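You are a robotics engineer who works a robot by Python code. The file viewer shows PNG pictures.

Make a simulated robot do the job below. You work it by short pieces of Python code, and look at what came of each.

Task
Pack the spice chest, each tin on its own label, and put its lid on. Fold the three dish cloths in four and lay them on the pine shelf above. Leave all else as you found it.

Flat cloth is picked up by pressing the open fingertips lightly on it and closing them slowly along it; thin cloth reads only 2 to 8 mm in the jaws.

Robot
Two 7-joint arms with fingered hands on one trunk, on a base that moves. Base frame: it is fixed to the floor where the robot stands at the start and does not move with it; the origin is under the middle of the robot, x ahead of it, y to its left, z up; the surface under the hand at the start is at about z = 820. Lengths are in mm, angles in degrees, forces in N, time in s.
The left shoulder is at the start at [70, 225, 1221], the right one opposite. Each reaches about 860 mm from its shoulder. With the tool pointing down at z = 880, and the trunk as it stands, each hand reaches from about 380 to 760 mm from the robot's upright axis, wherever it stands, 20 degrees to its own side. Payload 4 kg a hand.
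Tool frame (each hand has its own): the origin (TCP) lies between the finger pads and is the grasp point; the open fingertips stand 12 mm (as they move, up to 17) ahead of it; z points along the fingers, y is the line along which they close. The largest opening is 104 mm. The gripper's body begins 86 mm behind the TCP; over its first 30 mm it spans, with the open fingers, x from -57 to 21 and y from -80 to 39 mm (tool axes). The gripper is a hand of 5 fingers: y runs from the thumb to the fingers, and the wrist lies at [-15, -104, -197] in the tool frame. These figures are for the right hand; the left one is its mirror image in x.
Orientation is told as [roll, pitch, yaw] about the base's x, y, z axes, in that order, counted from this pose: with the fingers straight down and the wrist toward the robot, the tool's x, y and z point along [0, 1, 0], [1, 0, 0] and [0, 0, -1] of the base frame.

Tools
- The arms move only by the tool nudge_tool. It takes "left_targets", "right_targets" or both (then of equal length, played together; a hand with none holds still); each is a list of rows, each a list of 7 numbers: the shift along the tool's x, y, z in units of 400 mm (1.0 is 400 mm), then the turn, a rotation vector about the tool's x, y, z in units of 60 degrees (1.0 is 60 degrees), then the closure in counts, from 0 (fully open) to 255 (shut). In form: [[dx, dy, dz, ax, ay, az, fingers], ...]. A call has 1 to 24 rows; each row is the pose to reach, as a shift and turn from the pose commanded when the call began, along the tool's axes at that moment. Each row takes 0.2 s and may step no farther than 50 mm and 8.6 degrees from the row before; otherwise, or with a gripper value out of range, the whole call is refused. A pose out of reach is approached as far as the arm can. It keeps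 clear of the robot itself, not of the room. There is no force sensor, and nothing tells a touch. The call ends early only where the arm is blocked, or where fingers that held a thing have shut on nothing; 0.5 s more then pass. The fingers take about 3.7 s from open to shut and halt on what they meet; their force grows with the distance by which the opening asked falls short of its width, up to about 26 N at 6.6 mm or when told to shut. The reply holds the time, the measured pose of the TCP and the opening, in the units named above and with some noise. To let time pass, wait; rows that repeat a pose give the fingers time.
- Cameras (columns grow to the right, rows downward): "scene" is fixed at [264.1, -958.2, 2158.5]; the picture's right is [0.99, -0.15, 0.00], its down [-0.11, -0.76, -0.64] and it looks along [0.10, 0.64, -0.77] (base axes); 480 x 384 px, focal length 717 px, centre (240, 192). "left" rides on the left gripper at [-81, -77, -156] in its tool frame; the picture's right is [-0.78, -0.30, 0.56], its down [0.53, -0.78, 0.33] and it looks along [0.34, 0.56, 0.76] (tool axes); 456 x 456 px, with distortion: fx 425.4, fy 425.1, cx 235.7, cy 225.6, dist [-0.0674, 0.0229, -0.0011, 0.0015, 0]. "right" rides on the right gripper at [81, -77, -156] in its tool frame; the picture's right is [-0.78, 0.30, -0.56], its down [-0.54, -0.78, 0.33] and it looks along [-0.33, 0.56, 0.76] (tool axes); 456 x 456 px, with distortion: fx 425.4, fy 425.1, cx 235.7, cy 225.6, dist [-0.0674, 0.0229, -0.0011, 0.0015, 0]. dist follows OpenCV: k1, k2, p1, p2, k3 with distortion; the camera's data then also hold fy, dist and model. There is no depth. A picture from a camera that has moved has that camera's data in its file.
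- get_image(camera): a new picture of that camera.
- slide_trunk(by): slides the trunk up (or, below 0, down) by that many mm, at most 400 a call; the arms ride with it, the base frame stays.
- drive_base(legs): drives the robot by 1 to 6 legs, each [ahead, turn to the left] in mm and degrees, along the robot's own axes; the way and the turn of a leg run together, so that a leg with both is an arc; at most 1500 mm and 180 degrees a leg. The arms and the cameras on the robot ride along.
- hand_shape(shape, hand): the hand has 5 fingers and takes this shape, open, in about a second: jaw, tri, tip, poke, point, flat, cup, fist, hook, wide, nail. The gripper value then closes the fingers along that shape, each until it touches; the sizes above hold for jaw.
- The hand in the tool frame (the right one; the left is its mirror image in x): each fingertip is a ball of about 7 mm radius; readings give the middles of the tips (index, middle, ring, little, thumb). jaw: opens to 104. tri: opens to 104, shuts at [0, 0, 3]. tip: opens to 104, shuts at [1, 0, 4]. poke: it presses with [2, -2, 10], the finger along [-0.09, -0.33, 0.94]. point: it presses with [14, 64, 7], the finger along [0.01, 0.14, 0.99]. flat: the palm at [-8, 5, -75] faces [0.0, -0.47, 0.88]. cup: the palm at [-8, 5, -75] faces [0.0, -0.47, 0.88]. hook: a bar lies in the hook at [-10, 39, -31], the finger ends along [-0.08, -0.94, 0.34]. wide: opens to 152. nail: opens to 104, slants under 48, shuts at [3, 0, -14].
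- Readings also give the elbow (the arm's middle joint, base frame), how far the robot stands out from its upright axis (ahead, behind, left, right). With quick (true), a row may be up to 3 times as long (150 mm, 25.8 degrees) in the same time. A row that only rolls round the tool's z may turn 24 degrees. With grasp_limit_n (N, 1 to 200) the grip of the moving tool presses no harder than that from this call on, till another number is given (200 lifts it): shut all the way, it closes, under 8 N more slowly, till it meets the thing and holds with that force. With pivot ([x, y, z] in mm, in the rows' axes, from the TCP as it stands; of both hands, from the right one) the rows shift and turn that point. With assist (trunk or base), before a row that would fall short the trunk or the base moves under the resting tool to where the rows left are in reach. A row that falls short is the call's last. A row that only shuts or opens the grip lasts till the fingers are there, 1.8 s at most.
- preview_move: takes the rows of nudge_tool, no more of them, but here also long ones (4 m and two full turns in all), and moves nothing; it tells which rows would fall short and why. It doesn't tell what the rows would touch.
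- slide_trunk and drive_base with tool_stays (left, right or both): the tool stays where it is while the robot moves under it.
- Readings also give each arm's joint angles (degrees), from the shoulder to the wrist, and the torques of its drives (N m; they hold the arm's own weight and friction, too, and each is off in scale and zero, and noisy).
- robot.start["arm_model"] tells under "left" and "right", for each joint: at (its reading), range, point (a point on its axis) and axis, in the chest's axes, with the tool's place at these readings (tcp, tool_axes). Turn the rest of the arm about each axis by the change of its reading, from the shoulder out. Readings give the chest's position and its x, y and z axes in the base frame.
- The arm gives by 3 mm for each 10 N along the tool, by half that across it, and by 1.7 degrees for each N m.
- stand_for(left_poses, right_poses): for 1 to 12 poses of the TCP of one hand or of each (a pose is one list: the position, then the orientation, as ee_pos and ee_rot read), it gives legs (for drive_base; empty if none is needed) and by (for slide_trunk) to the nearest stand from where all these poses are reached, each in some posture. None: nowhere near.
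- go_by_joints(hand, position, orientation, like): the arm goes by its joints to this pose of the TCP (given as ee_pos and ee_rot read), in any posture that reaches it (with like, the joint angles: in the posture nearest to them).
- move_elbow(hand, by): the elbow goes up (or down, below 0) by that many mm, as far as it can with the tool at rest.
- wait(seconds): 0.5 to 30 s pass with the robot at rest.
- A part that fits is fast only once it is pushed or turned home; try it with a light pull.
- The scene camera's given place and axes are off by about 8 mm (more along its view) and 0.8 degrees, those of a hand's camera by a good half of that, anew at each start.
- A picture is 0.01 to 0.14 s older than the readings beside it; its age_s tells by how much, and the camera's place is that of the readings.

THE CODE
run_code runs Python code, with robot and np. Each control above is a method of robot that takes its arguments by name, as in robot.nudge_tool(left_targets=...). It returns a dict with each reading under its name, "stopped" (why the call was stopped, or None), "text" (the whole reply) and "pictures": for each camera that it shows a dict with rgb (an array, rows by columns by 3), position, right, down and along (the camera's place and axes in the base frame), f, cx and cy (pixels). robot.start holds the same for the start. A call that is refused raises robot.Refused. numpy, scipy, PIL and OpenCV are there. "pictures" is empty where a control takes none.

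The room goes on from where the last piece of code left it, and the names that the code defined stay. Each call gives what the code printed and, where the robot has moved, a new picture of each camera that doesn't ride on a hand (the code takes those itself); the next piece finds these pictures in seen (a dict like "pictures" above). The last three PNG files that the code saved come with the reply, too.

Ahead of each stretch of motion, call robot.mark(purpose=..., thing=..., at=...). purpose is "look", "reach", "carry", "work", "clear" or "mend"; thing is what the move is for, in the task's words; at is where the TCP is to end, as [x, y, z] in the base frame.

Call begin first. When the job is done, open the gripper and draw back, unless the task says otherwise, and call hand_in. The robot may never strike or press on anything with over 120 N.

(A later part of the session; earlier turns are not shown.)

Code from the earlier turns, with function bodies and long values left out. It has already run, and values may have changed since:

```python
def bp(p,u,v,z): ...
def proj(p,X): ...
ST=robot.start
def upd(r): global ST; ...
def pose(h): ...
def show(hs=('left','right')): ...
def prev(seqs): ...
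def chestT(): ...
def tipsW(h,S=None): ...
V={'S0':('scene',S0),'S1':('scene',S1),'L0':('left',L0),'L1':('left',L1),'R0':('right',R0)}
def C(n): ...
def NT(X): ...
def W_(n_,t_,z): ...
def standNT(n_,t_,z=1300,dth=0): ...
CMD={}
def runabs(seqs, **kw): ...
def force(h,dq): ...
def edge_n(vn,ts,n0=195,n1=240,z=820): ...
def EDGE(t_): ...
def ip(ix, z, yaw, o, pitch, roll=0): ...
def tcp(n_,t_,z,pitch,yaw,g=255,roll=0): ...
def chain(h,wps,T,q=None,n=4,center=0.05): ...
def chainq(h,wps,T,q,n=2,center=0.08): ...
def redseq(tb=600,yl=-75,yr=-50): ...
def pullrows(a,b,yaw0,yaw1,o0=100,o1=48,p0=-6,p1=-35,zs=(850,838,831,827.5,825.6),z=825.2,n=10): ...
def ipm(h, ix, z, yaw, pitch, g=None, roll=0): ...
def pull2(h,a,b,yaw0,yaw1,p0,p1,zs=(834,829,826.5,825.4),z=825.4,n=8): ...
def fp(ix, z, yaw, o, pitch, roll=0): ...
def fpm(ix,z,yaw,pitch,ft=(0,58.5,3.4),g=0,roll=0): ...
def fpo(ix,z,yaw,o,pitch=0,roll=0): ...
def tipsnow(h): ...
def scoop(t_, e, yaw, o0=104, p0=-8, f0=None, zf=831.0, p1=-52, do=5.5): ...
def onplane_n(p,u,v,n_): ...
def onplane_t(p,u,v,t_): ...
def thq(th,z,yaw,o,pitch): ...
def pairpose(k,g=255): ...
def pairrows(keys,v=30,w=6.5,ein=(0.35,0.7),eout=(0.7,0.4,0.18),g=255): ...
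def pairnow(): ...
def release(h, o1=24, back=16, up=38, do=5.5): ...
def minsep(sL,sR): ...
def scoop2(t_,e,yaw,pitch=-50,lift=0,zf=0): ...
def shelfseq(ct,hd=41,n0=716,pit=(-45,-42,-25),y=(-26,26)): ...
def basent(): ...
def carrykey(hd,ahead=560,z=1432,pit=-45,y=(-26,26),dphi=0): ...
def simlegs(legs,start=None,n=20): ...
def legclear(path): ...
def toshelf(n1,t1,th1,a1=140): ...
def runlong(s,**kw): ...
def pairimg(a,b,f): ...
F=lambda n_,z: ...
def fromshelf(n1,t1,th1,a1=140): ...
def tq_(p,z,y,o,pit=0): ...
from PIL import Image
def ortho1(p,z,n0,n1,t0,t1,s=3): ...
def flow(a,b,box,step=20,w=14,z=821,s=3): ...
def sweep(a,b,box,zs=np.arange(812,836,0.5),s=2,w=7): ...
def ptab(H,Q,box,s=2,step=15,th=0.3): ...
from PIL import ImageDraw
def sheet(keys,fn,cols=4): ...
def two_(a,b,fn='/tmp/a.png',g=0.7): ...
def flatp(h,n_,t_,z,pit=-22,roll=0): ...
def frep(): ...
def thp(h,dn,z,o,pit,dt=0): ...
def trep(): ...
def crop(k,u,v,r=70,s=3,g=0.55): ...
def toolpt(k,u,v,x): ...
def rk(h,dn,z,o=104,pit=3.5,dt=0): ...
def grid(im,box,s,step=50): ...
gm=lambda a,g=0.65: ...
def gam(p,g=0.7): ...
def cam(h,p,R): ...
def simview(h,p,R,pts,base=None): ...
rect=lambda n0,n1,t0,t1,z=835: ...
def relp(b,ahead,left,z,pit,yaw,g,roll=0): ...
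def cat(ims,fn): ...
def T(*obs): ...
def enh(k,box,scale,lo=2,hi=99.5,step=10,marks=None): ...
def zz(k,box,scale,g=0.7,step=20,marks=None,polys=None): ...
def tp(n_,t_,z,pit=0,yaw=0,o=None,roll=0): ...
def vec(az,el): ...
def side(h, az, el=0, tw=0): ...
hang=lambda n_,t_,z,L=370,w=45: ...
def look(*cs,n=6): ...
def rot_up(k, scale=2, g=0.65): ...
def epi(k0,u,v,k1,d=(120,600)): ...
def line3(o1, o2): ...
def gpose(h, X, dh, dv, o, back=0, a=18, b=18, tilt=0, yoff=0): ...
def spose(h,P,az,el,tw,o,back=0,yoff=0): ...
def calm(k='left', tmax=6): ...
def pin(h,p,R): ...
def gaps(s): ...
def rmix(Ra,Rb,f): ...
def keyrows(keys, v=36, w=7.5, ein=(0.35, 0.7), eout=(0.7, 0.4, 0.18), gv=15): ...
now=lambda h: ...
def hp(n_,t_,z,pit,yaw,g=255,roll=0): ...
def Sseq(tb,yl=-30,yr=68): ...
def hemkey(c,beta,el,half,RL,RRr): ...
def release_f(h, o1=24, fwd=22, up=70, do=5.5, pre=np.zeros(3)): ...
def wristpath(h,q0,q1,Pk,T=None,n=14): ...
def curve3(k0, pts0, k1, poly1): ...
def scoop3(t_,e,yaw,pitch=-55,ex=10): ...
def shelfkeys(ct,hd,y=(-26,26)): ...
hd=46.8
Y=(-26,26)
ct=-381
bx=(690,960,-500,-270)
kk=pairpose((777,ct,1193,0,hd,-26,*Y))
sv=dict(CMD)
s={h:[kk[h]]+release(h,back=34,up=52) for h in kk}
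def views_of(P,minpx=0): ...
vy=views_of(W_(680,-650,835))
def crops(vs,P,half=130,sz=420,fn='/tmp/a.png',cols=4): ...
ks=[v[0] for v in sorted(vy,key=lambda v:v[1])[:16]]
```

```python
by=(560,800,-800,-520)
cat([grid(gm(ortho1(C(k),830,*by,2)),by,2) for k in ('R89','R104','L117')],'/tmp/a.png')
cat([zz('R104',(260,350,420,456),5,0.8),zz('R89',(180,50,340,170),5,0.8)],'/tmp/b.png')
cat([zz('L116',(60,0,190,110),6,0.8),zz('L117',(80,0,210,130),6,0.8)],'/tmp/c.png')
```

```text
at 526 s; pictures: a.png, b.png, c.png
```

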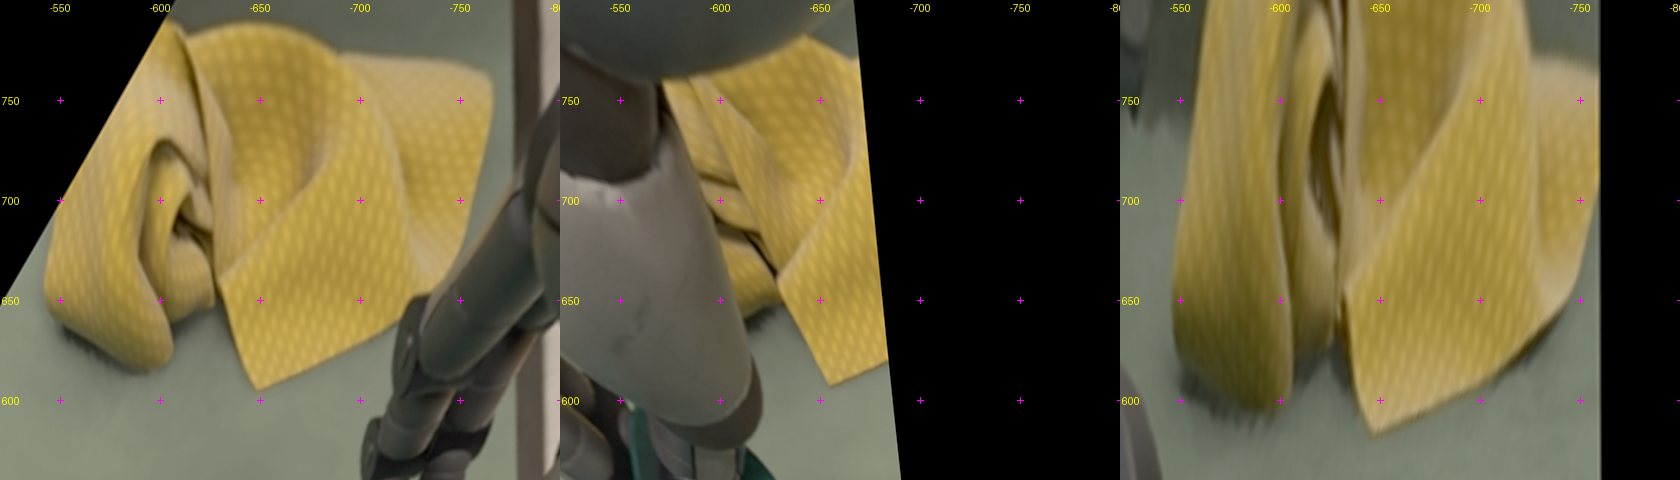

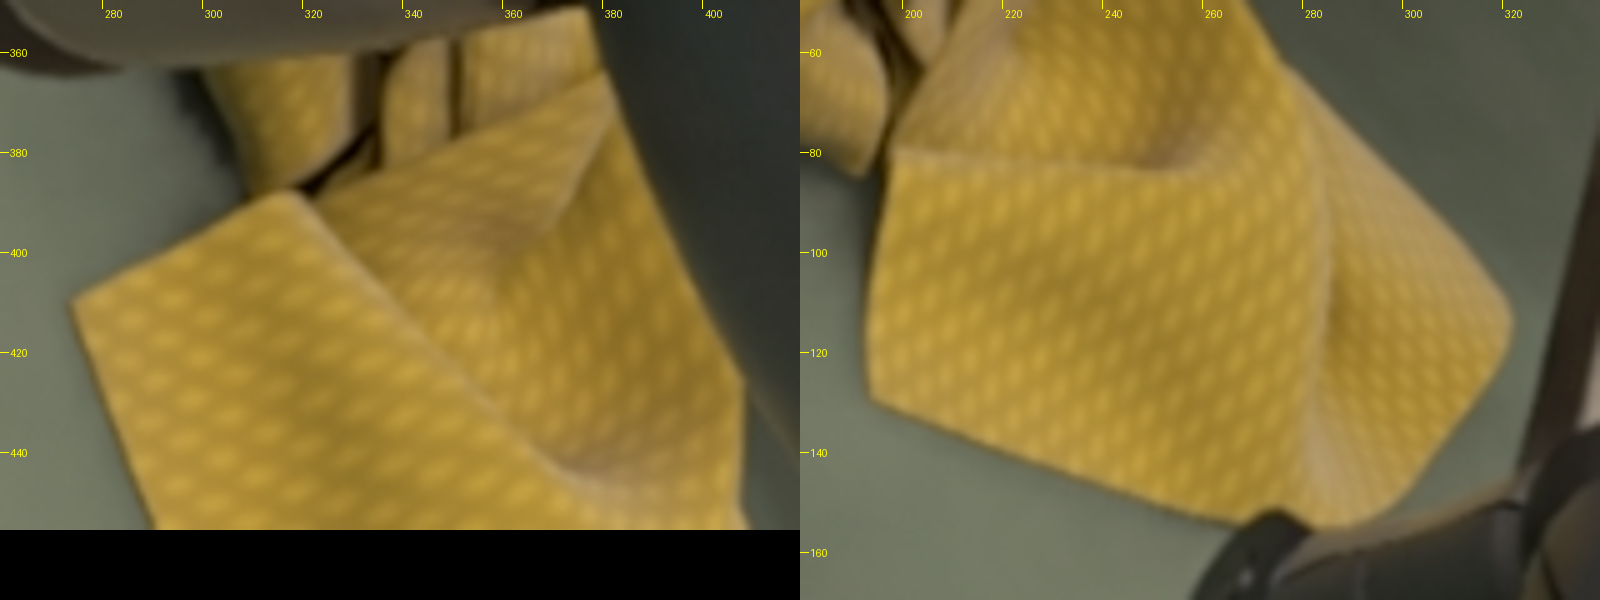

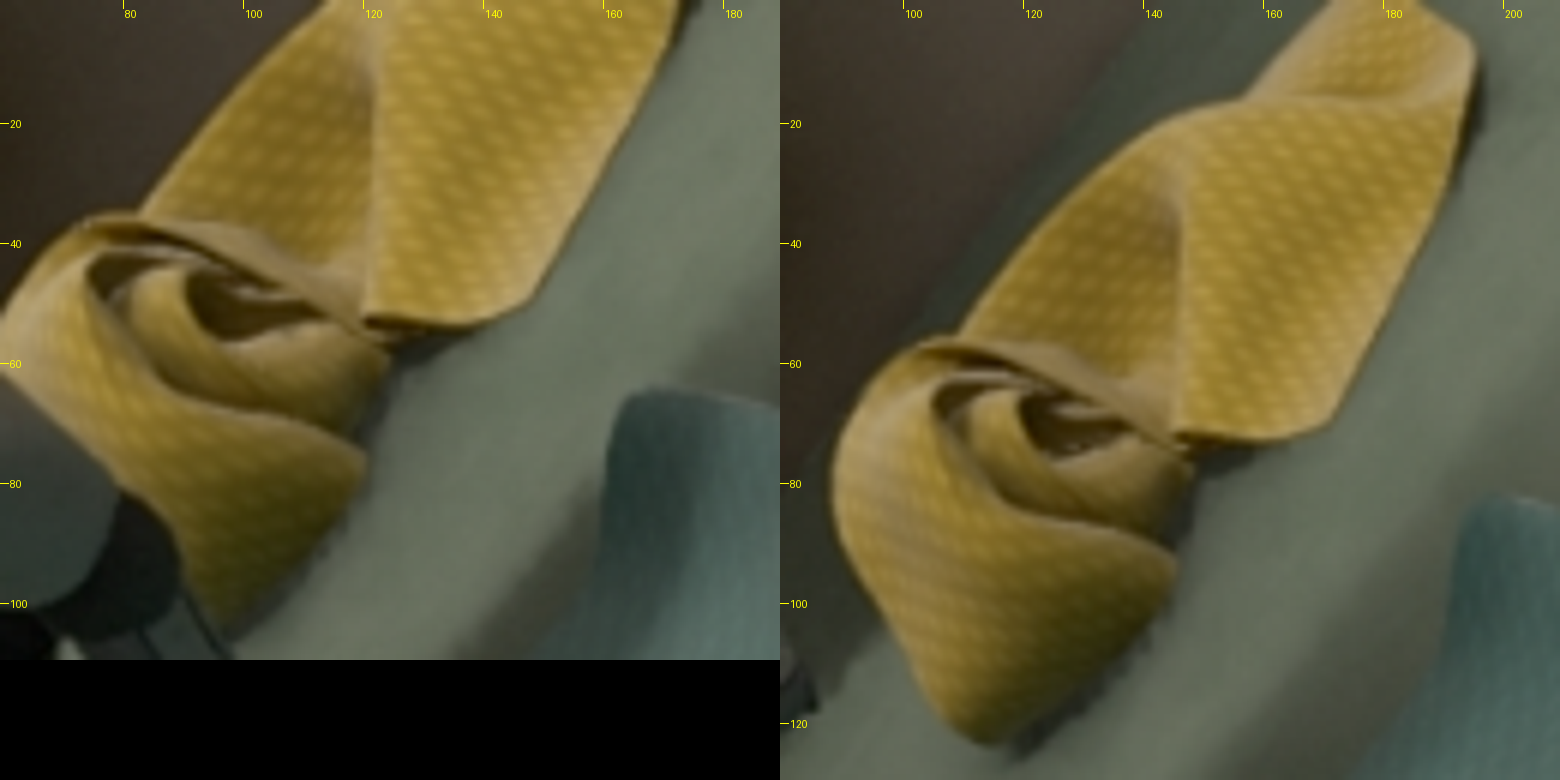

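```python
print(T(('R104',273.5,410),('R89',193.5,129.5),('L116',148,49.5),('L117',171,70.5)))
print(T(('R104',318,387.5),('R89',197.5,80),('L116',120,52),('L117',145,71.5)))
# table height check by the white table gap / known corner of teal earlier
for k,u,v in [('L117',171,70.5),('R104',273.5,410),('R89',193.5,129.5)]: print(k,NT(bp(C(k),u,v,820)).round())
vg=views_of(W_(690,-400,835)); print([v for v in vg if v[1]<620])
crops([v[0] for v in sorted(vg,key=lambda v:v[1])[:24]],W_(690,-400,835),sz=320,cols=6)
```

```text
(array([ 618.1, -651. ,  816.8]), array([1.8, 0.7, 1.3, 1.3]))
(array([ 656.7, -630.4,  830.7]), array([2. , 1.7, 1.5, 2.1]))
L117 [[ 607. -650.  820.]]
R104 [[ 617. -651.  820.]]
R89 [[ 615. -650.  820.]]
[('R0', 380, [215.0, 145.0]), ('R1', 441, [175.0, 182.0]), ('R2', 544, [63.0, 350.0]), ('L11', 422, [167.0, 44.0]), ('L12', 403, [151.0, 28.0]), ('R3', 432, [364.0, 292.0]), ('R4', 321, [169.0, 248.0]), ('R7', 428, [374.0, 350.0]), ('L25', 491, [137.0, 40.0]), ('L26', 469, [113.0, 26.0]), ('R11', 465, [211.0, 129.0]), ('R14', 414, [363.0, 274.0]), ('R15', 393, [386.0, 264.0]), ('R16', 426, [351.0, 276.0]), ('R17', 550, [307.0, 87.0]), ('R18', 530, [329.0, 79.0]), ('R19', 523, [339.0, 78.0]), ('R20', 512, [348.0, 70.0]), ('L105', 595, [99.0, 175.0]), ('L106', 595, [99.0, 175.0]), ('L107', 553, [173.0, 156.0]), ('L108', 526, [172.0, 146.0]), ('L109', 520, [168.0, 142.0]), ('R97', 600, [303.0, 193.0]), ('R102', 518, [211.0, 396.0]), ('R103', 518, [211.0, 396.0]), ('R104', 508, [310.0, 201.0]), ('L117', 617, [39.0, 192.0]), ('R106', 400, [368.0, 272.0])]
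at 526 s; pictures: a.png
```

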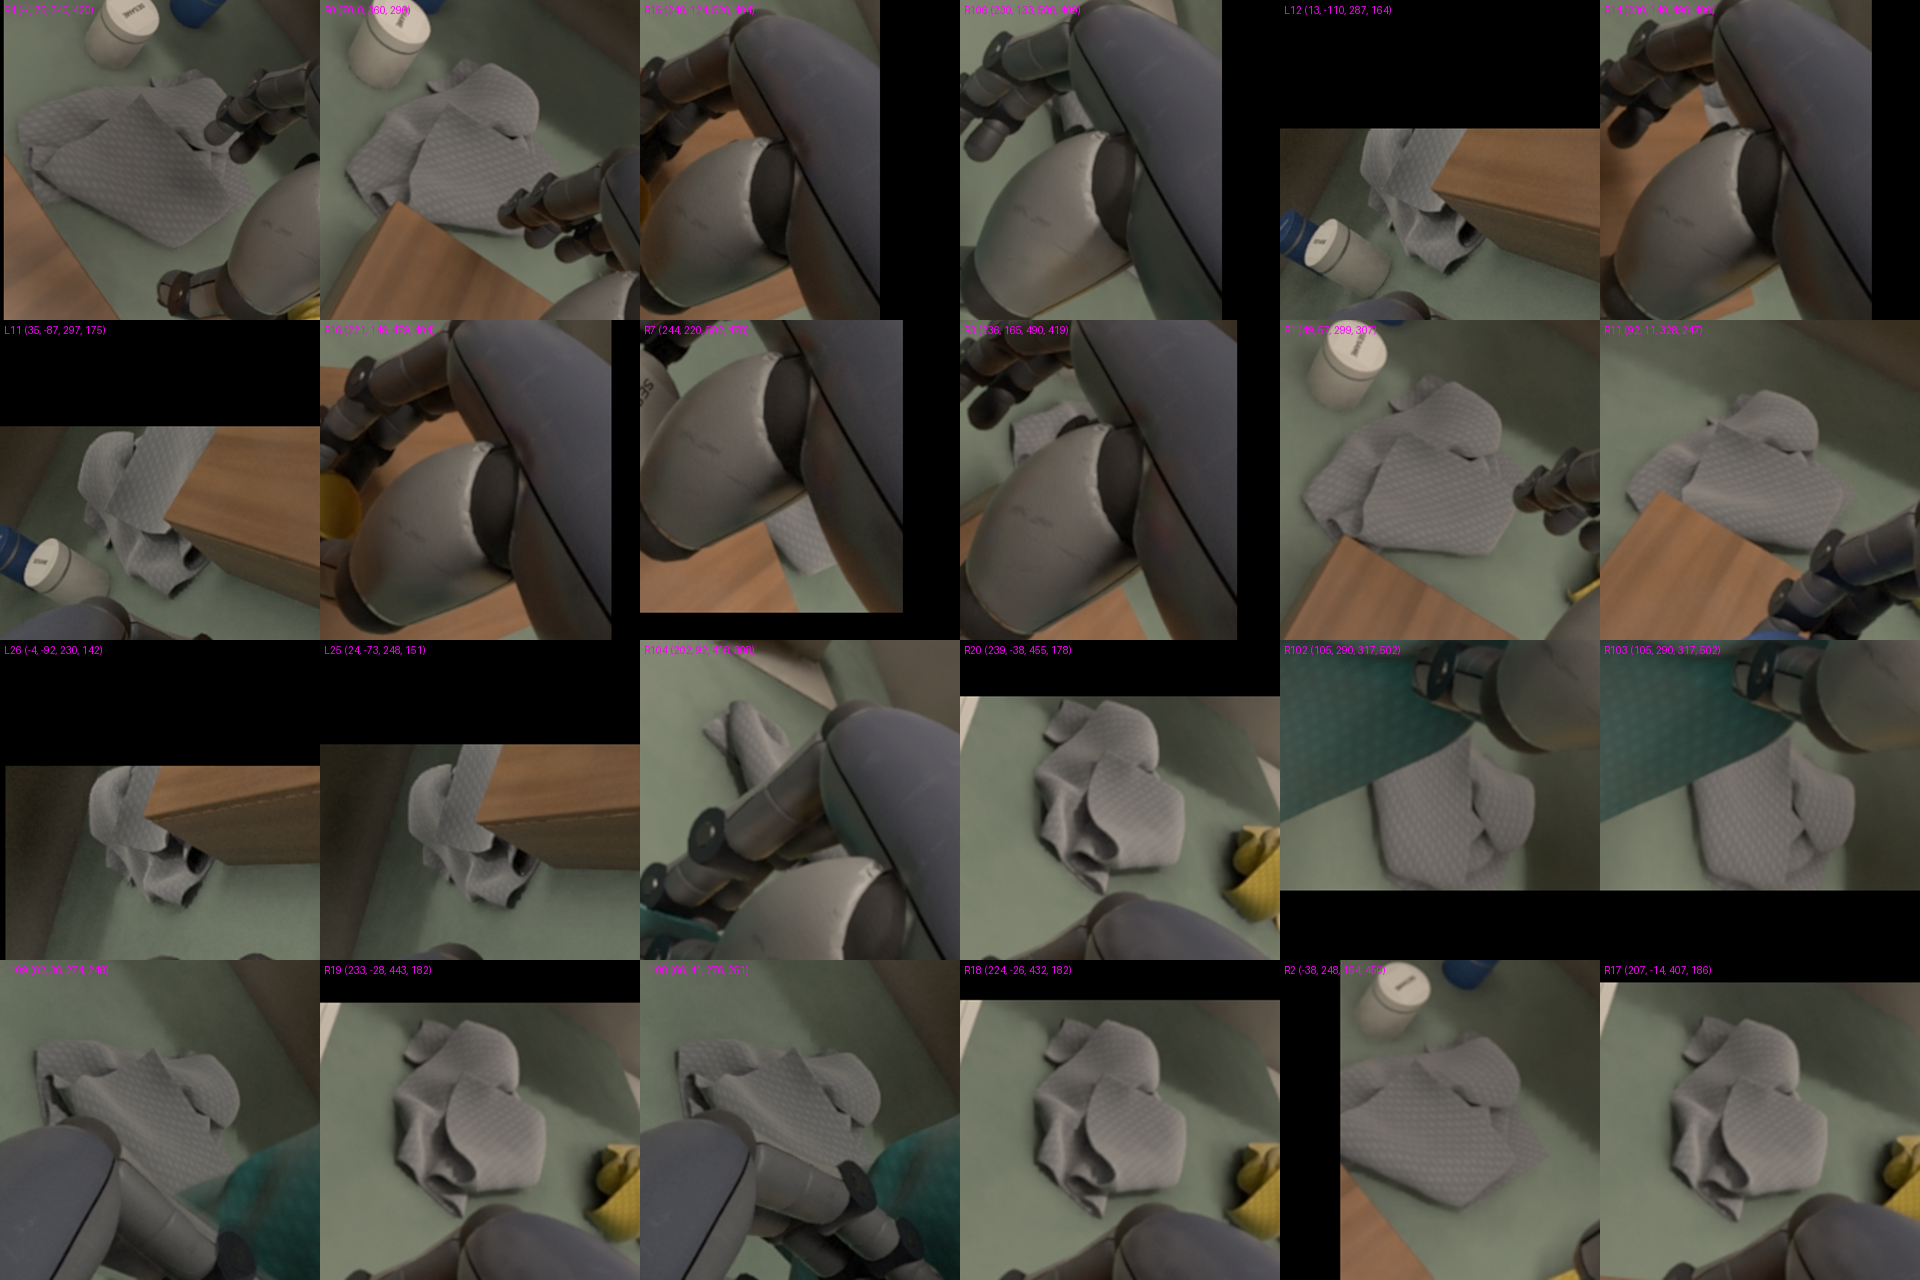

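```python
Cy=np.array([617.,-651]); yawY=-20; bY=np.array([np.cos(np.radians(yawY)),np.sin(np.radians(yawY))])
hov=thq(Cy+bY*2,858,yawY,32,-8)
KL=[now('left'),tp(625,-345,1258,-24,-26,38),tp(560,-480,1160,-18,-26,36),tp(590,-620,980,-10,-23,33),hov]
KR=[now('right'),tp(640,-530,1268,-28,28,38),tp(540,-710,1235,-34,34,36),tp(490,-790,1160,-38,42,34),tp(480,-800,1090,-40,48,32)]
s=keyrows({'left':KL,'right':KR},v=40); print(len(s['left']),minsep(s['left'],s['right']),prev(s))
Tn=chestT(); chain('left',[(str(i),k) for i,k in enumerate(KL)],Tn); chain('right',[(str(i),k) for i,k in enumerate(KR)],Tn)
pts=[((255,255,0),[W_(657,-630,831),W_(617,-651,820),W_(650,-730,822)])]
cat([simview('left',*hov[:2],pts),simview('right',*KR[-1][:2],pts+[((255,0,0),[hov[0],hov[0]-hov[1][:,2]*100])])],'/tmp/a.png')
```

```text
21 [60, 73, 90, 106, 121, 136, 150, 164, 171, 172, 169, 161, 141, 122, 105, 93, 86, 84, 86, 89, 90] left hand would fall short: row 19, 20, 21 (row 19: the arm would meet the robot's body; short by 12.0 mm and 0.0 degrees; the last pose is in reach with the trunk moved by -100.0 mm; with assist the robot looks for a place from which the rows are in reach)
l 0        [ 734. -313. 1255.] q [94, 41, -80, 99, 59, -48, 40] marg 45 elb [ 390.   17. 1321.] wr [ 579. -221. 1387.]  0 0
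l 1        [ 625. -345. 1258.] q [93, 44, -74, 121, 54, -64, 55] marg 22 elb [ 378.   31. 1318.] wr [ 474. -254. 1396.]  0 0
l 2        [ 560. -480. 1160.] q [88, 20, -85, 122, 38, -79, 77] marg 21 elb [ 452.  -88. 1291.] wr [ 423. -396. 1315.]  0 0
l 3        [ 590. -620.  980.] q [67, -7, -92, 84, 22, -71, 73] marg 15 elb [ 442. -243. 1170.] wr [ 470. -553. 1156.]  0 0
l 4        [ 640. -660.  864.] q [52, -23, -86, 43, 12, -51, 64] marg 0 elb [ 385. -333. 1121.] wr [ 523. -601. 1045.]  0 0
r 0        [ 734. -448. 1255.] q [88, 36, -73, 102, 47, -60, 49] marg 41 elb [ 455. -812. 1298.] wr [ 579. -541. 1386.]  0 0
r 1        [ 640. -530. 1268.] q [86, 57, -67, 125, 54, -61, 50] marg 18 elb [ 376. -905. 1296.] wr [ 484. -630. 1393.]  0 0
r 2        [ 540. -710. 1235.] q [77, 107, -71, 134, 106, -22, -9] marg 10 elb [ 109. -973. 1325.] wr [ 385. -833. 1340.]  0 0
r 3        [ 490. -790. 1160.] q [119, 124, -115, 122, 135, -44, -61] marg 21 elb [  40. -941. 1212.] wr [ 349. -937. 1251.]  0 0
r 4        [ 480. -800. 1090.] q [130, 128, -131, 113, 137, -54, -76] marg 16 elb [  45. -925. 1166.] wr [ 353. -964. 1174.]  0 0
at 526 s; pictures: scene, a.png
```

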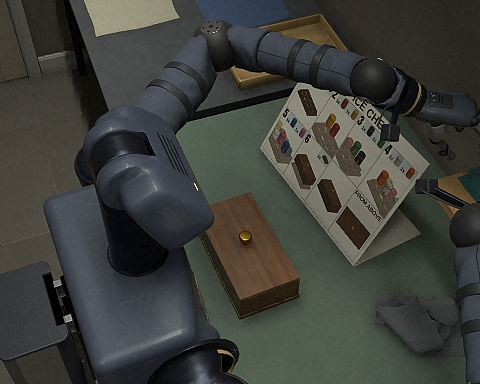

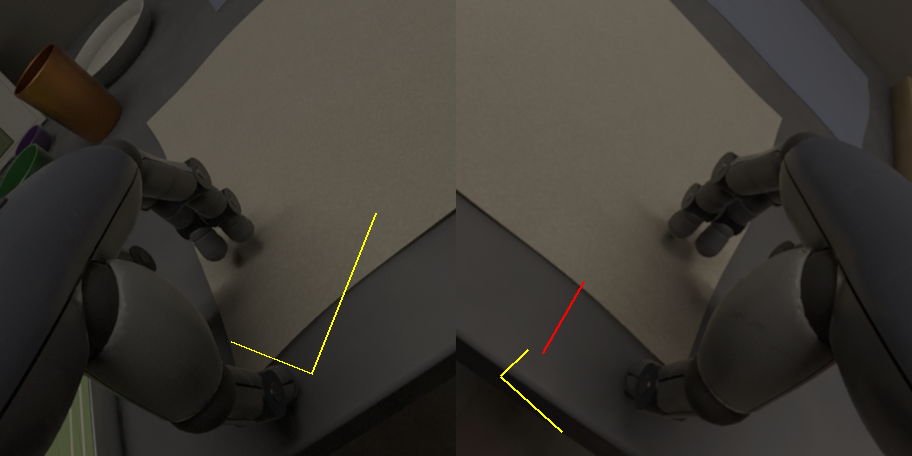

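```python
KR=[now('right'),tp(630,-490,1258,-22,20,38),tp(580,-580,1160,-16,6,36),tp(610,-645,980,-10,-12,33),hov]
KL=[now('left'),tp(650,-330,1262,-28,-30,38),tp(570,-365,1235,-30,-38,36),tp(550,-400,1160,-30,-46,34),tp(550,-420,1100,-30,-50,32)]
s=keyrows({'left':KL,'right':KR},v=40); print(len(s['left']),minsep(s['left'],s['right']),prev(s))
chain('left',[(str(i),k) for i,k in enumerate(KL)],Tn); chain('right',[(str(i),k) for i,k in enumerate(KR)]+[('dn',thq(Cy+bY*7,827,yawY,29,0))],Tn)
cat([simview('left',*KL[-1][:2],pts+[((255,0,0),[hov[0],hov[0]-hov[1][:,2]*100])]),simview('right',*hov[:2],pts)],'/tmp/a.png')
```

```text
18 [56, 59, 64, 74, 88, 102, 116, 129, 126, 119, 110, 103, 99, 99, 103, 108, 111, 112] every row is in reach
l 0        [ 734. -313. 1255.] q [94, 41, -80, 99, 59, -48, 40] marg 45 elb [ 390.   17. 1321.] wr [ 579. -221. 1387.]  0 0
l 1        [ 650. -330. 1262.] q [89, 47, -73, 117, 55, -54, 46] marg 26 elb [ 365.   44. 1304.] wr [ 497. -225. 1387.]  0 0
l 2        [ 570. -365. 1235.] q [82, 50, -70, 132, 48, -54, 51] marg 11 elb [ 352.   54. 1277.] wr [ 430. -237. 1354.]  0 0
l 3        [ 550. -400. 1160.] q [69, 47, -72, 133, 38, -47, 47] marg 11 elb [ 353.   42. 1222.] wr [ 429. -254. 1279.]  0 0
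l 4        [ 550. -420. 1100.] q [59, 44, -73, 128, 32, -41, 41] marg 15 elb [ 347.   28. 1177.] wr [ 440. -266. 1219.]  0 0
r 0        [ 734. -448. 1255.] q [88, 36, -73, 102, 47, -60, 49] marg 41 elb [ 455. -812. 1298.] wr [ 579. -541. 1386.]  0 0
r 1        [ 630. -490. 1258.] q [93, 46, -73, 124, 51, -76, 63] marg 19 elb [ 423. -858. 1319.] wr [ 475. -563. 1402.]  0 0
r 2        [ 580. -580. 1160.] q [86, 60, -81, 139, 42, -82, 77] marg 5 elb [ 365. -914. 1291.] wr [ 428. -611. 1321.]  0 0
r 3        [ 610. -645.  980.] q [59, 59, -84, 124, 18, -78, 90] marg 20 elb [ 346. -911. 1206.] wr [ 473. -631. 1156.]  0 0
r 4        [ 640. -660.  864.] q [43, 49, -76, 103, 8, -72, 92] marg 40 elb [ 342. -874. 1133.] wr [ 512. -629. 1045.]  0 0
r dn       [ 644. -661.  830.] q [39, 45, -69, 95, 16, -67, 83] marg 47 elb [ 340. -860. 1114.] wr [ 541. -639. 1027.]  0 0
at 526 s; pictures: scene, a.png
```

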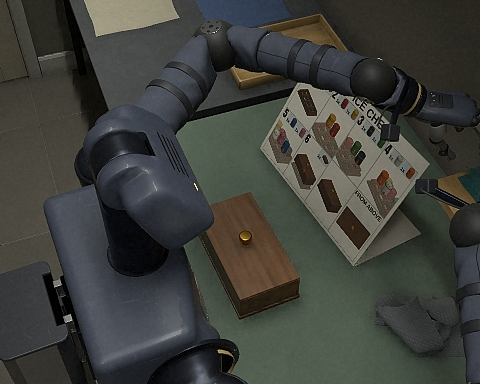

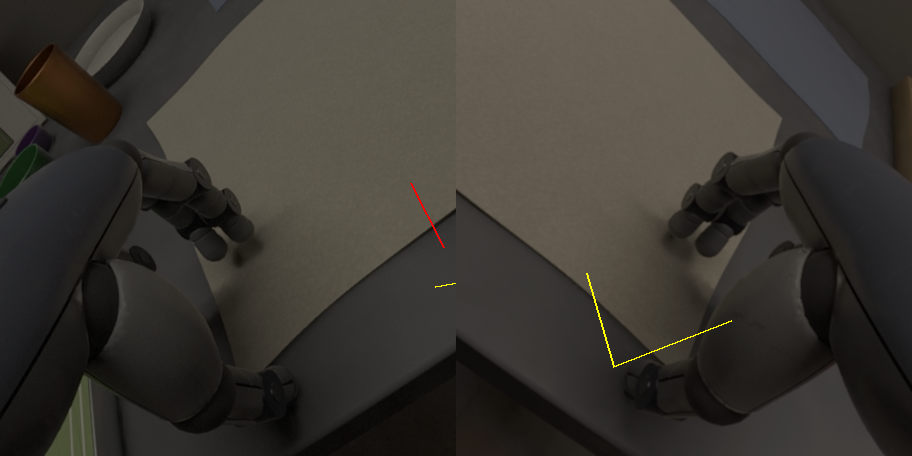

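```python
KR=[now('right'),tp(645,-490,1256,-22,20,38),tp(608,-570,1160,-14,6,36),tp(620,-645,980,-9,-12,33),hov]
s=keyrows({'right':KR},v=40); print(len(s['right']),prev(s))
robot.mark(purpose='reach',thing='yellow dish cloth',at=thq(Cy+bY*7,827,yawY,29,0)[0].tolist())
r=runabs(s); show(['right'])
look('R'); cat([zz('R115',(0,0,456,456),2,0.75),zz('R115',(90,220,300,420),4,0.75)],'/tmp/a.png')
```

```text
17 every row is in reach
right [753.0, -526.9, 864.0] [-0.2, -8.0, -8.9] open 33.9 q [55, 49, -92, 103, 12, -70, 101] elb [527.0, -790.0, 1168.0]
base [163.5, -402.2, 14.2] chest [163.7, -404.9, 1300.1] t 530.2
['R115']
at 530 s; pictures: scene, a.png
```

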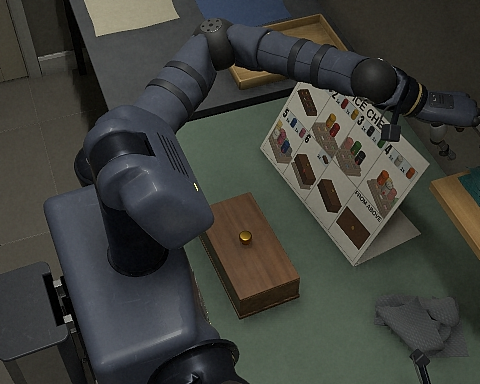

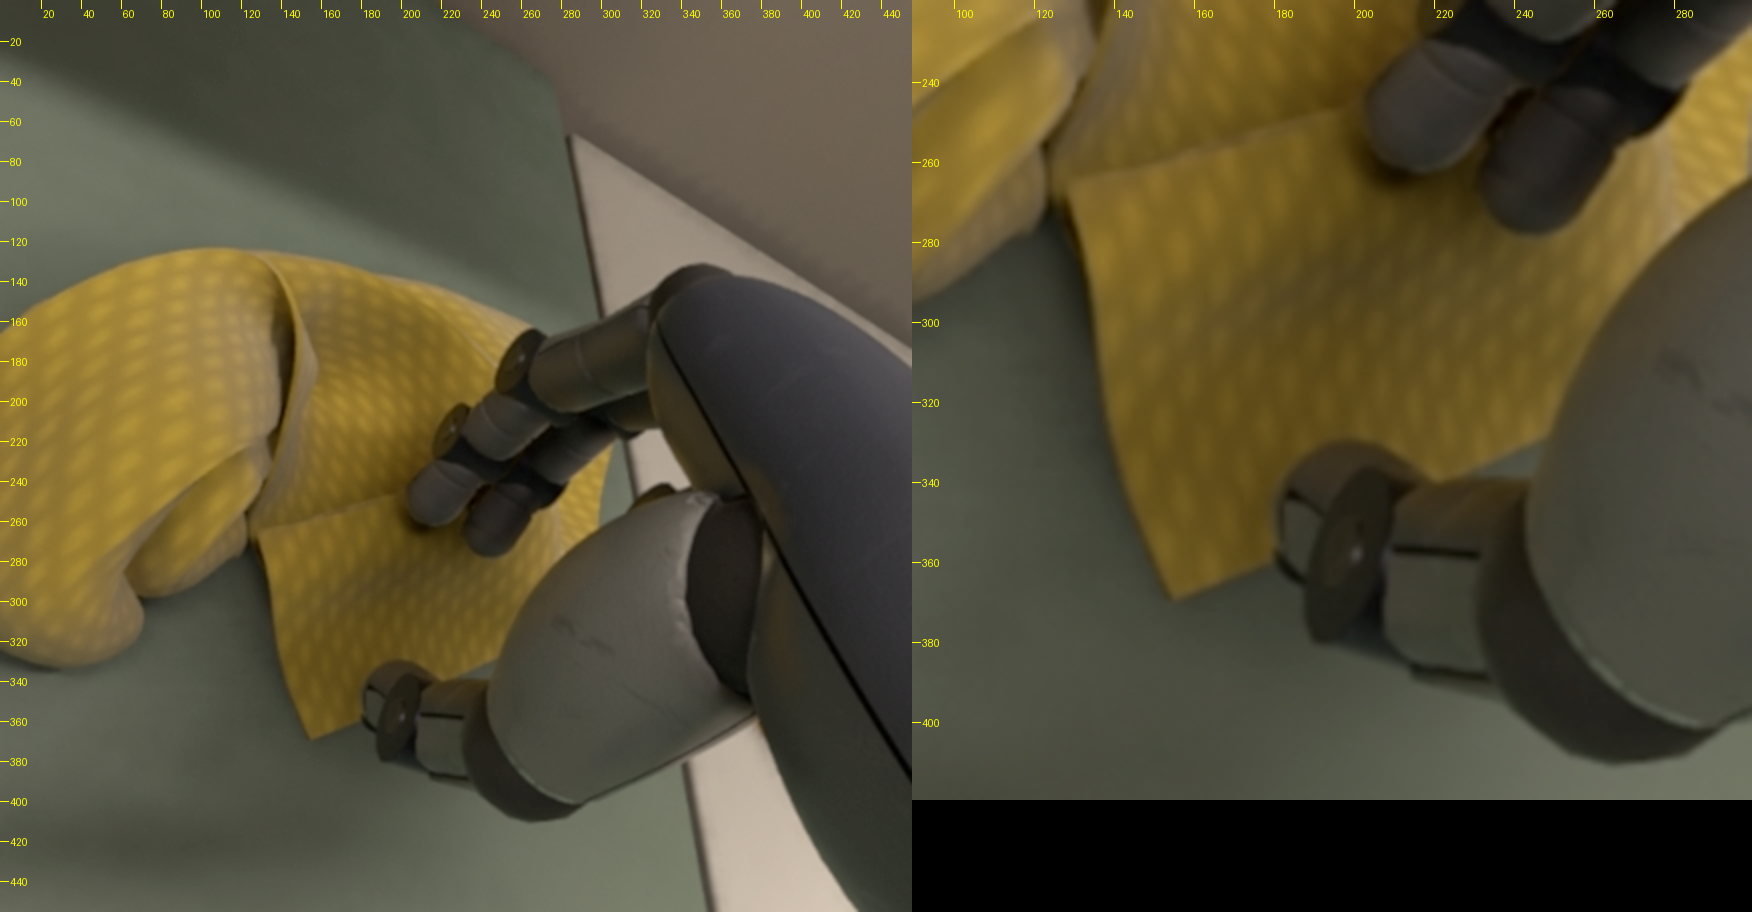

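```python
Cy=NT(bp(C('R115'),154.5,369.5,820.5))[0][:2]; print(Cy, T(('R115',154.5,369.5),('R104',273.5,410),('R89',193.5,129.5)))
tq=lambda h:np.array(ST[h+'_joint torques']) if h+'_joint torques' in ST else None
print([k for k in ST if 'torq' in k])
th0=Cy+bY*6
rows=[thq(th0-bY*2,846,yawY,31,-8),thq(th0,836,yawY,30,-7),thq(th0,830,yawY,30,-6),thq(th0,827.5,yawY,30,-5)]
key=[k for k in ST if 'torq' in k and 'right' in k][0]; tq0=np.array(ST[key])
r=runabs({'right':rows}); show(['right']); print(force('right',np.array(ST[key])-tq0).round(1),NT(tipsW('right')).round(1))
look('R'); cat([zz('R116',(90,200,330,420),4,0.75)],'/tmp/a.png')
```

```text
[ 615.06075904 -648.85455222] (array([ 616. , -650.1,  819.4]), array([0.8, 1. , 0.2]))
['left_joint torques', 'right_joint torques']
right [754.6, -525.4, 834.1] [0.3, -5.1, -9.1] open 28.8 q [53, 47, -92, 98, 13, -66, 100] elb [527.0, -781.1, 1157.0]
base [163.5, -402.2, 14.2] chest [163.1, -404.6, 1300.2] t 531.4
[-2.1 -1.9  8.5] [[ 664.9 -656.6  832.4]
 [ 660.1 -673.8  832.2]
 [ 622.4 -676.9  888.4]
 [ 616.9 -688.1  894.6]
 [ 623.9 -651.1  830.3]]
['R116']
at 531 s; pictures: scene, a.png
```

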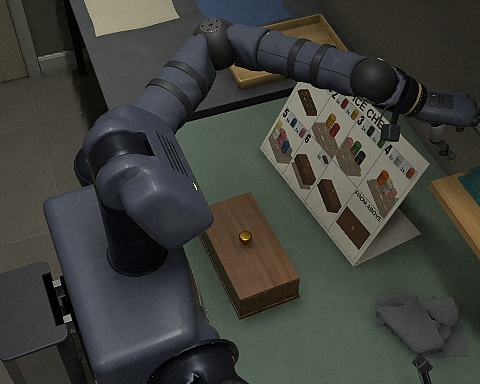

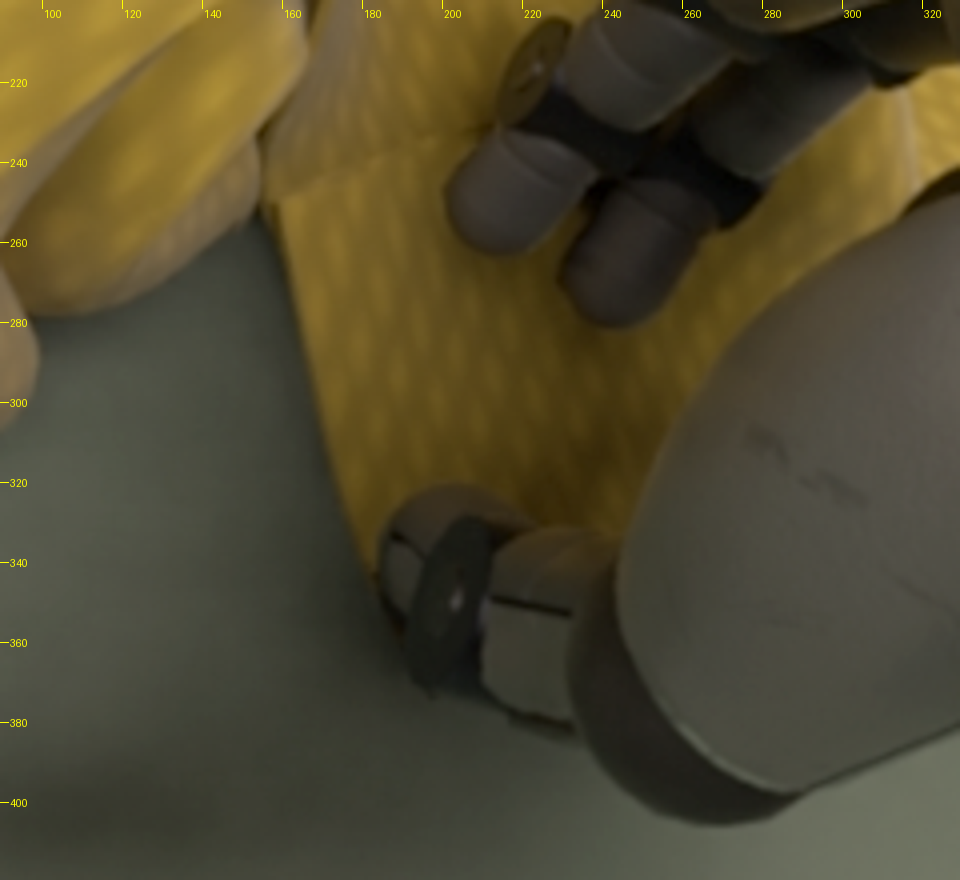

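```python
rows=[]
for o in [30,26,22,18,14,10,5,0,0,0]:
    rows.append(thq(th0+bY*(30-o)*0.45,828.3,yawY,o,-2.0))
r=runabs({'right':rows},grasp_limit_n=14); show(['right']); print(force('right',np.array(ST[key])-tq0).round(1),NT(tipsW('right')).round(1))
look('R'); cat([zz('R117',(90,200,330,420),4,0.75)],'/tmp/a.png')
```

```text
right [752.8, -525.8, 833.1] [0.1, -2.2, -9.1] open 0.0 q [54, 47, -91, 97, 17, -65, 98] elb [529.0, -781.0, 1159.0]
base [163.5, -402.2, 14.2] chest [163.3, -404.7, 1300.1] t 534.5
[-1.2 -1.   5.6] [[ 649.  -651.   829.8]
 [ 641.2 -667.9  829. ]
 [ 622.6 -677.6  888.4]
 [ 618.2 -688.4  893.9]
 [ 636.  -657.2  830.2]]
['R117']
at 536 s; pictures: scene, a.png
```

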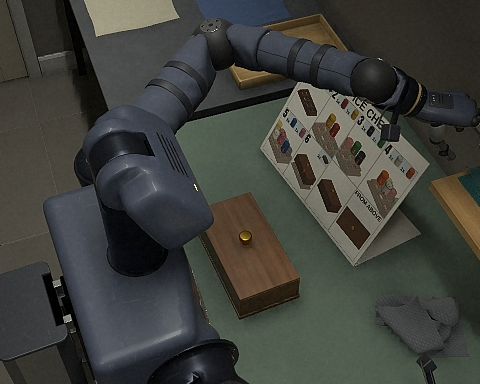

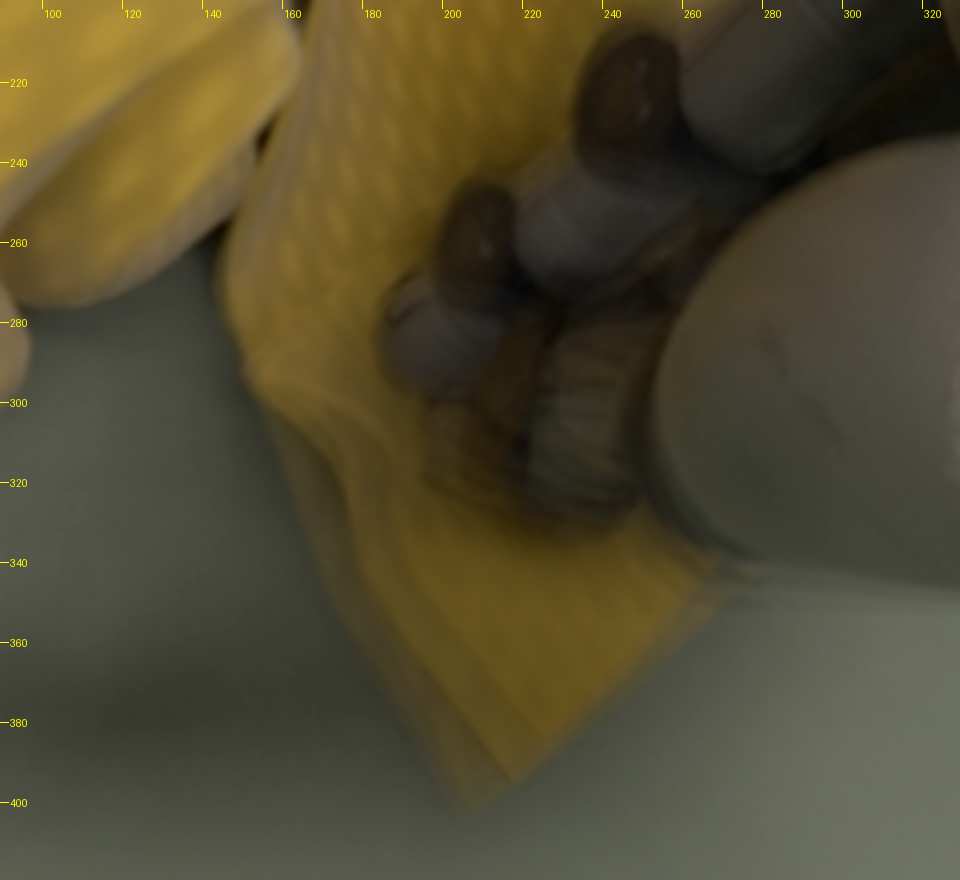

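```python
calm('right'); look('R'); cat([zz('R118',(90,200,330,420),4,0.55)],'/tmp/a.png')
r=robot.get_image(camera='right'); print({k:v for k,v in r.items() if 'right' in k})
```

```text
['R118']
{}
at 540 s; pictures: a.png
```

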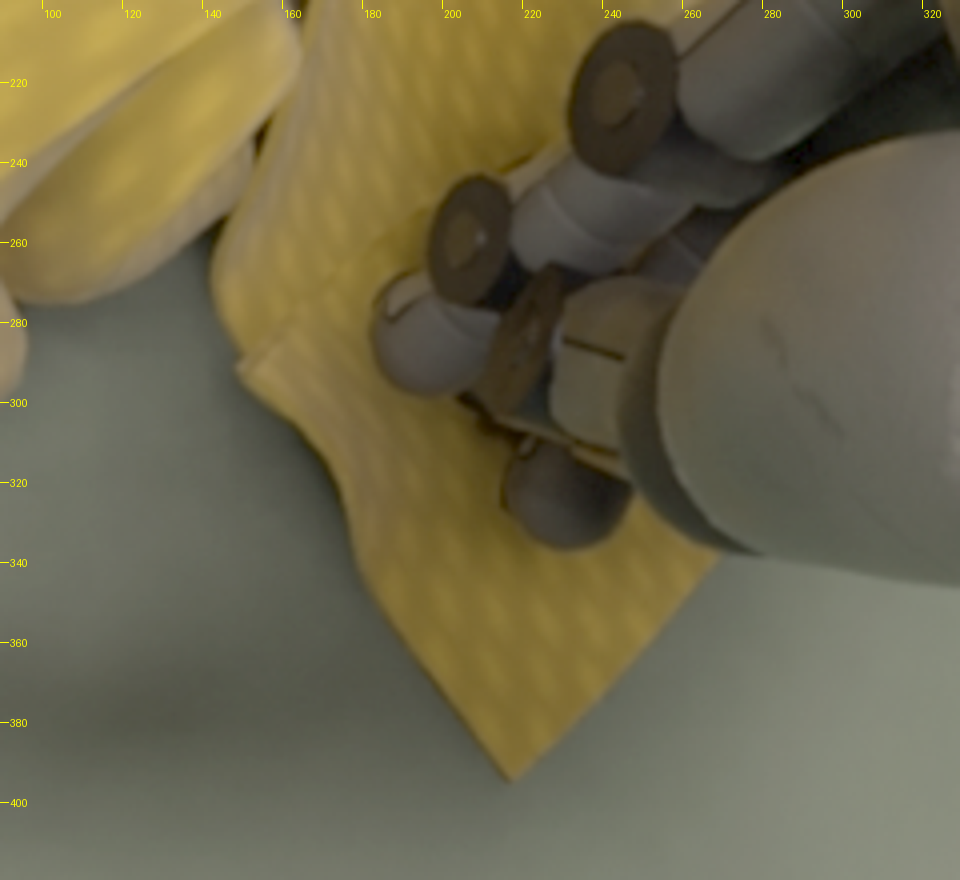

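```python
Cy=NT(bp(C('R118'),217,395,821))[0][:2]; h1=NT(bp(C('R118'),180,342,822))[0][:2]; h2=NT(bp(C('R118'),268,340,822))[0][:2]
print(Cy,np.degrees(np.arctan2(*(h1-Cy)[::-1])),np.degrees(np.arctan2(*(h2-Cy)[::-1])))
def ride(legs,P):
    a,b,th=basent(); a1,b1,th1=simlegs(legs)[-1]; d=np.radians(th1-th); v=np.array(P[:2])-[a,b]
    return np.array([a1,b1])+[v[0]*np.cos(d)-v[1]*np.sin(d),v[0]*np.sin(d)+v[1]*np.cos(d)],(a1,b1,th1)
for legs in ([[-400,0]],[[-420,8]],[[-440,10]],[[-435,12]]):
    print(legs,[np.round(x) for x in ride(legs,Cy)],ride(legs,[645,-660])[0].round(),legclear(simlegs(legs)))
```

```text
[ 598.51948235 -663.43158833] 43.31923022317673 -47.54490511107486
[[-400, 0]] [array([ 199., -687.]), array([-314., -449.,    3.])] [ 246. -683.] [566, 481, 51, 1791]
[[-420, 8]] [array([ 210., -643.]), array([-331., -480.,   11.])] [ 256. -634.] [566, 481, 51, 1791]
[[-440, 10]] [array([ 197., -635.]), array([-350., -490.,   13.])] [ 242. -623.] [566, 481, 51, 1791]
[[-435, 12]] [array([ 208., -622.]), array([-343., -496.,   15.])] [ 253. -609.] [566, 481, 51, 1791]
at 540 s; pictures: none, as the robot has not moved
```

```python
legs=[[-310,14]]; c1,b1=ride(legs,Cy); print(c1.round(),np.round(b1),legclear(simlegs(legs)))
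Tt=standNT(b1[0],b1[1],1300,b1[2])
pT=NT(pose('right')[0])[0]; off=pT[:2]-Cy; print(off)
def rot2(v,a): a=np.radians(a); return np.array([v[0]*np.cos(a)-v[1]*np.sin(a),v[0]*np.sin(a)+v[1]*np.cos(a)])
for dy in (0,-15):
    e1=np.array([190,-505])+rot2(off,dy)
    chain('right',[('a',tp(*(c1+rot2(off,14)),833,-2,-6,0)),('b',tp(*e1,833,-2,-20+dy,0)),('up',tp(270,-600,950,-20,5,30))],Tt)
chain('left',[('a',tp(380,-330,1255,-26,-12,30)),('b',tp(220,-370,1100,-35,-10,40)),('c',tp(130,-440,900,-48,-5,40)),('pre',thq((160,-505),800,0,47,-52)),('in',thq((212,-510),795,0,40,-52)),('end',thq((212,-510),821,0,0,-52)),('up',hp(330,-490,1100,-45,-10))],Tt)
```

```text
[ 337. -588.] [-219. -481.   17.] [566, 481, 51, 1791]
[41.9860504   5.46035604]
r a        [ 376. -572.  833.] q [49, 48, -85, 97, 16, -66, 94] marg 47 elb [ 156. -841. 1146.] wr [ 264. -576. 1027.]  0 0
r b        [ 232. -500.  833.] q [30, 33, -74, 111, 0, -100, 106] marg 14 elb [ 105. -785. 1054.] wr [ 122. -476. 1027.]  0 0
r up       [ 270. -600.  950.] q [23, 65, -66, 135, -13, -77, 92] marg 8 elb [  66. -932. 1158.] wr [ 106. -630. 1100.]  0 0
r a        [ 376. -572.  833.] q [49, 48, -85, 97, 16, -66, 94] marg 47 elb [ 156. -841. 1146.] wr [ 264. -576. 1027.]  0 0
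r b        [ 232. -511.  833.] q [29, 29, -71, 108, 2, -109, 116] marg 5 elb [ 102. -768. 1044.] wr [ 132. -459. 1027.]  0 0
r up       [ 270. -600.  950.] q [23, 65, -66, 135, -13, -77, 92] marg 8 elb [  67. -932. 1159.] wr [ 106. -630. 1100.]  0 0
l a        [ 380. -330. 1255.] q [96, 27, -82, 101, 48, -58, 57] marg 42 elb [  28.  -29. 1333.] wr [ 207. -278. 1387.]  0 0
l b        [ 220. -370. 1100.] q [62, 32, -87, 136, -5, -78, 77] marg 7 elb [ -23.  -16. 1166.] wr [  27. -321. 1202.]  0 0
l c        [ 130. -440.  900.] q [12, 24, -88, 109, -74, -65, 92] marg 34 elb [-192. -118.  996.] wr [ -84. -406.  954.]  0 0
l pre      [ 177. -505.  826.] q [7, 4, -82, 76, -90, -63, 108] marg 26 elb [-181. -233.  972.] wr [ -43. -490.  865.]  0 0
l in       [ 227. -510.  818.] q [11, -2, -80, 67, -89, -60, 112] marg 21 elb [-147. -253.  978.] wr [   7. -495.  857.]  0 0
l end      [ 215. -510.  828.] q [10, 0, -79, 71, -89, -60, 109] marg 23 elb [-158. -247.  975.] wr [  -5. -495.  868.]  0 0
l up       [ 328. -490. 1104.] q [35, 0, -63, 107, -25, -61, 50] marg 23 elb [ -29. -202. 1034.] wr [ 121. -438. 1170.]  0 0
at 540 s; pictures: none, as the robot has not moved
```

```python
legs=[[-335,14]]; c1,b1=ride(legs,Cy); print(c1.round(),np.round(b1))
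robot.mark(purpose='mend',thing='yellow dish cloth',at=W_(232,-500,833).tolist())
r=upd(robot.drive_base(legs=legs)); CMD.clear(); print(np.round(basent(),1)); show()
print(NT(tipsW('right')).round(1))
look('R','L','S'); two_('L126','R119')
```

```text
[ 312. -592.] [-244. -486.   17.]
STOPPED: stopped in leg 1: the held thing left the tool; the commanded pose is now the measured one
[  84.4 -429.5    3.2]
left [779.8, -170.3, 1254.9] [0.1, -25.9, -15.3] open 39.5 q [97, 41, -84, 99, 60, -46, 42] elb [377.0, 90.0, 1334.0]
right [752.5, -526.1, 833.1] [0.1, -2.1, -9.1] open 0.0 q [54, 47, -91, 97, 18, -65, 98] elb [528.0, -781.0, 1160.0]
base [163.7, -406.0, 14.0] chest [163.1, -404.9, 1300.1] t 541.8
[[ 645.3 -648.8  828.3]
 [ 628.9 -664.6  833.3]
 [ 625.8 -680.9  899.2]
 [ 620.  -689.8  903.7]
 [ 645.1 -658.3  831.9]]
['R119', 'L126', 'S67']
at 545 s; pictures: scene, a.png
```

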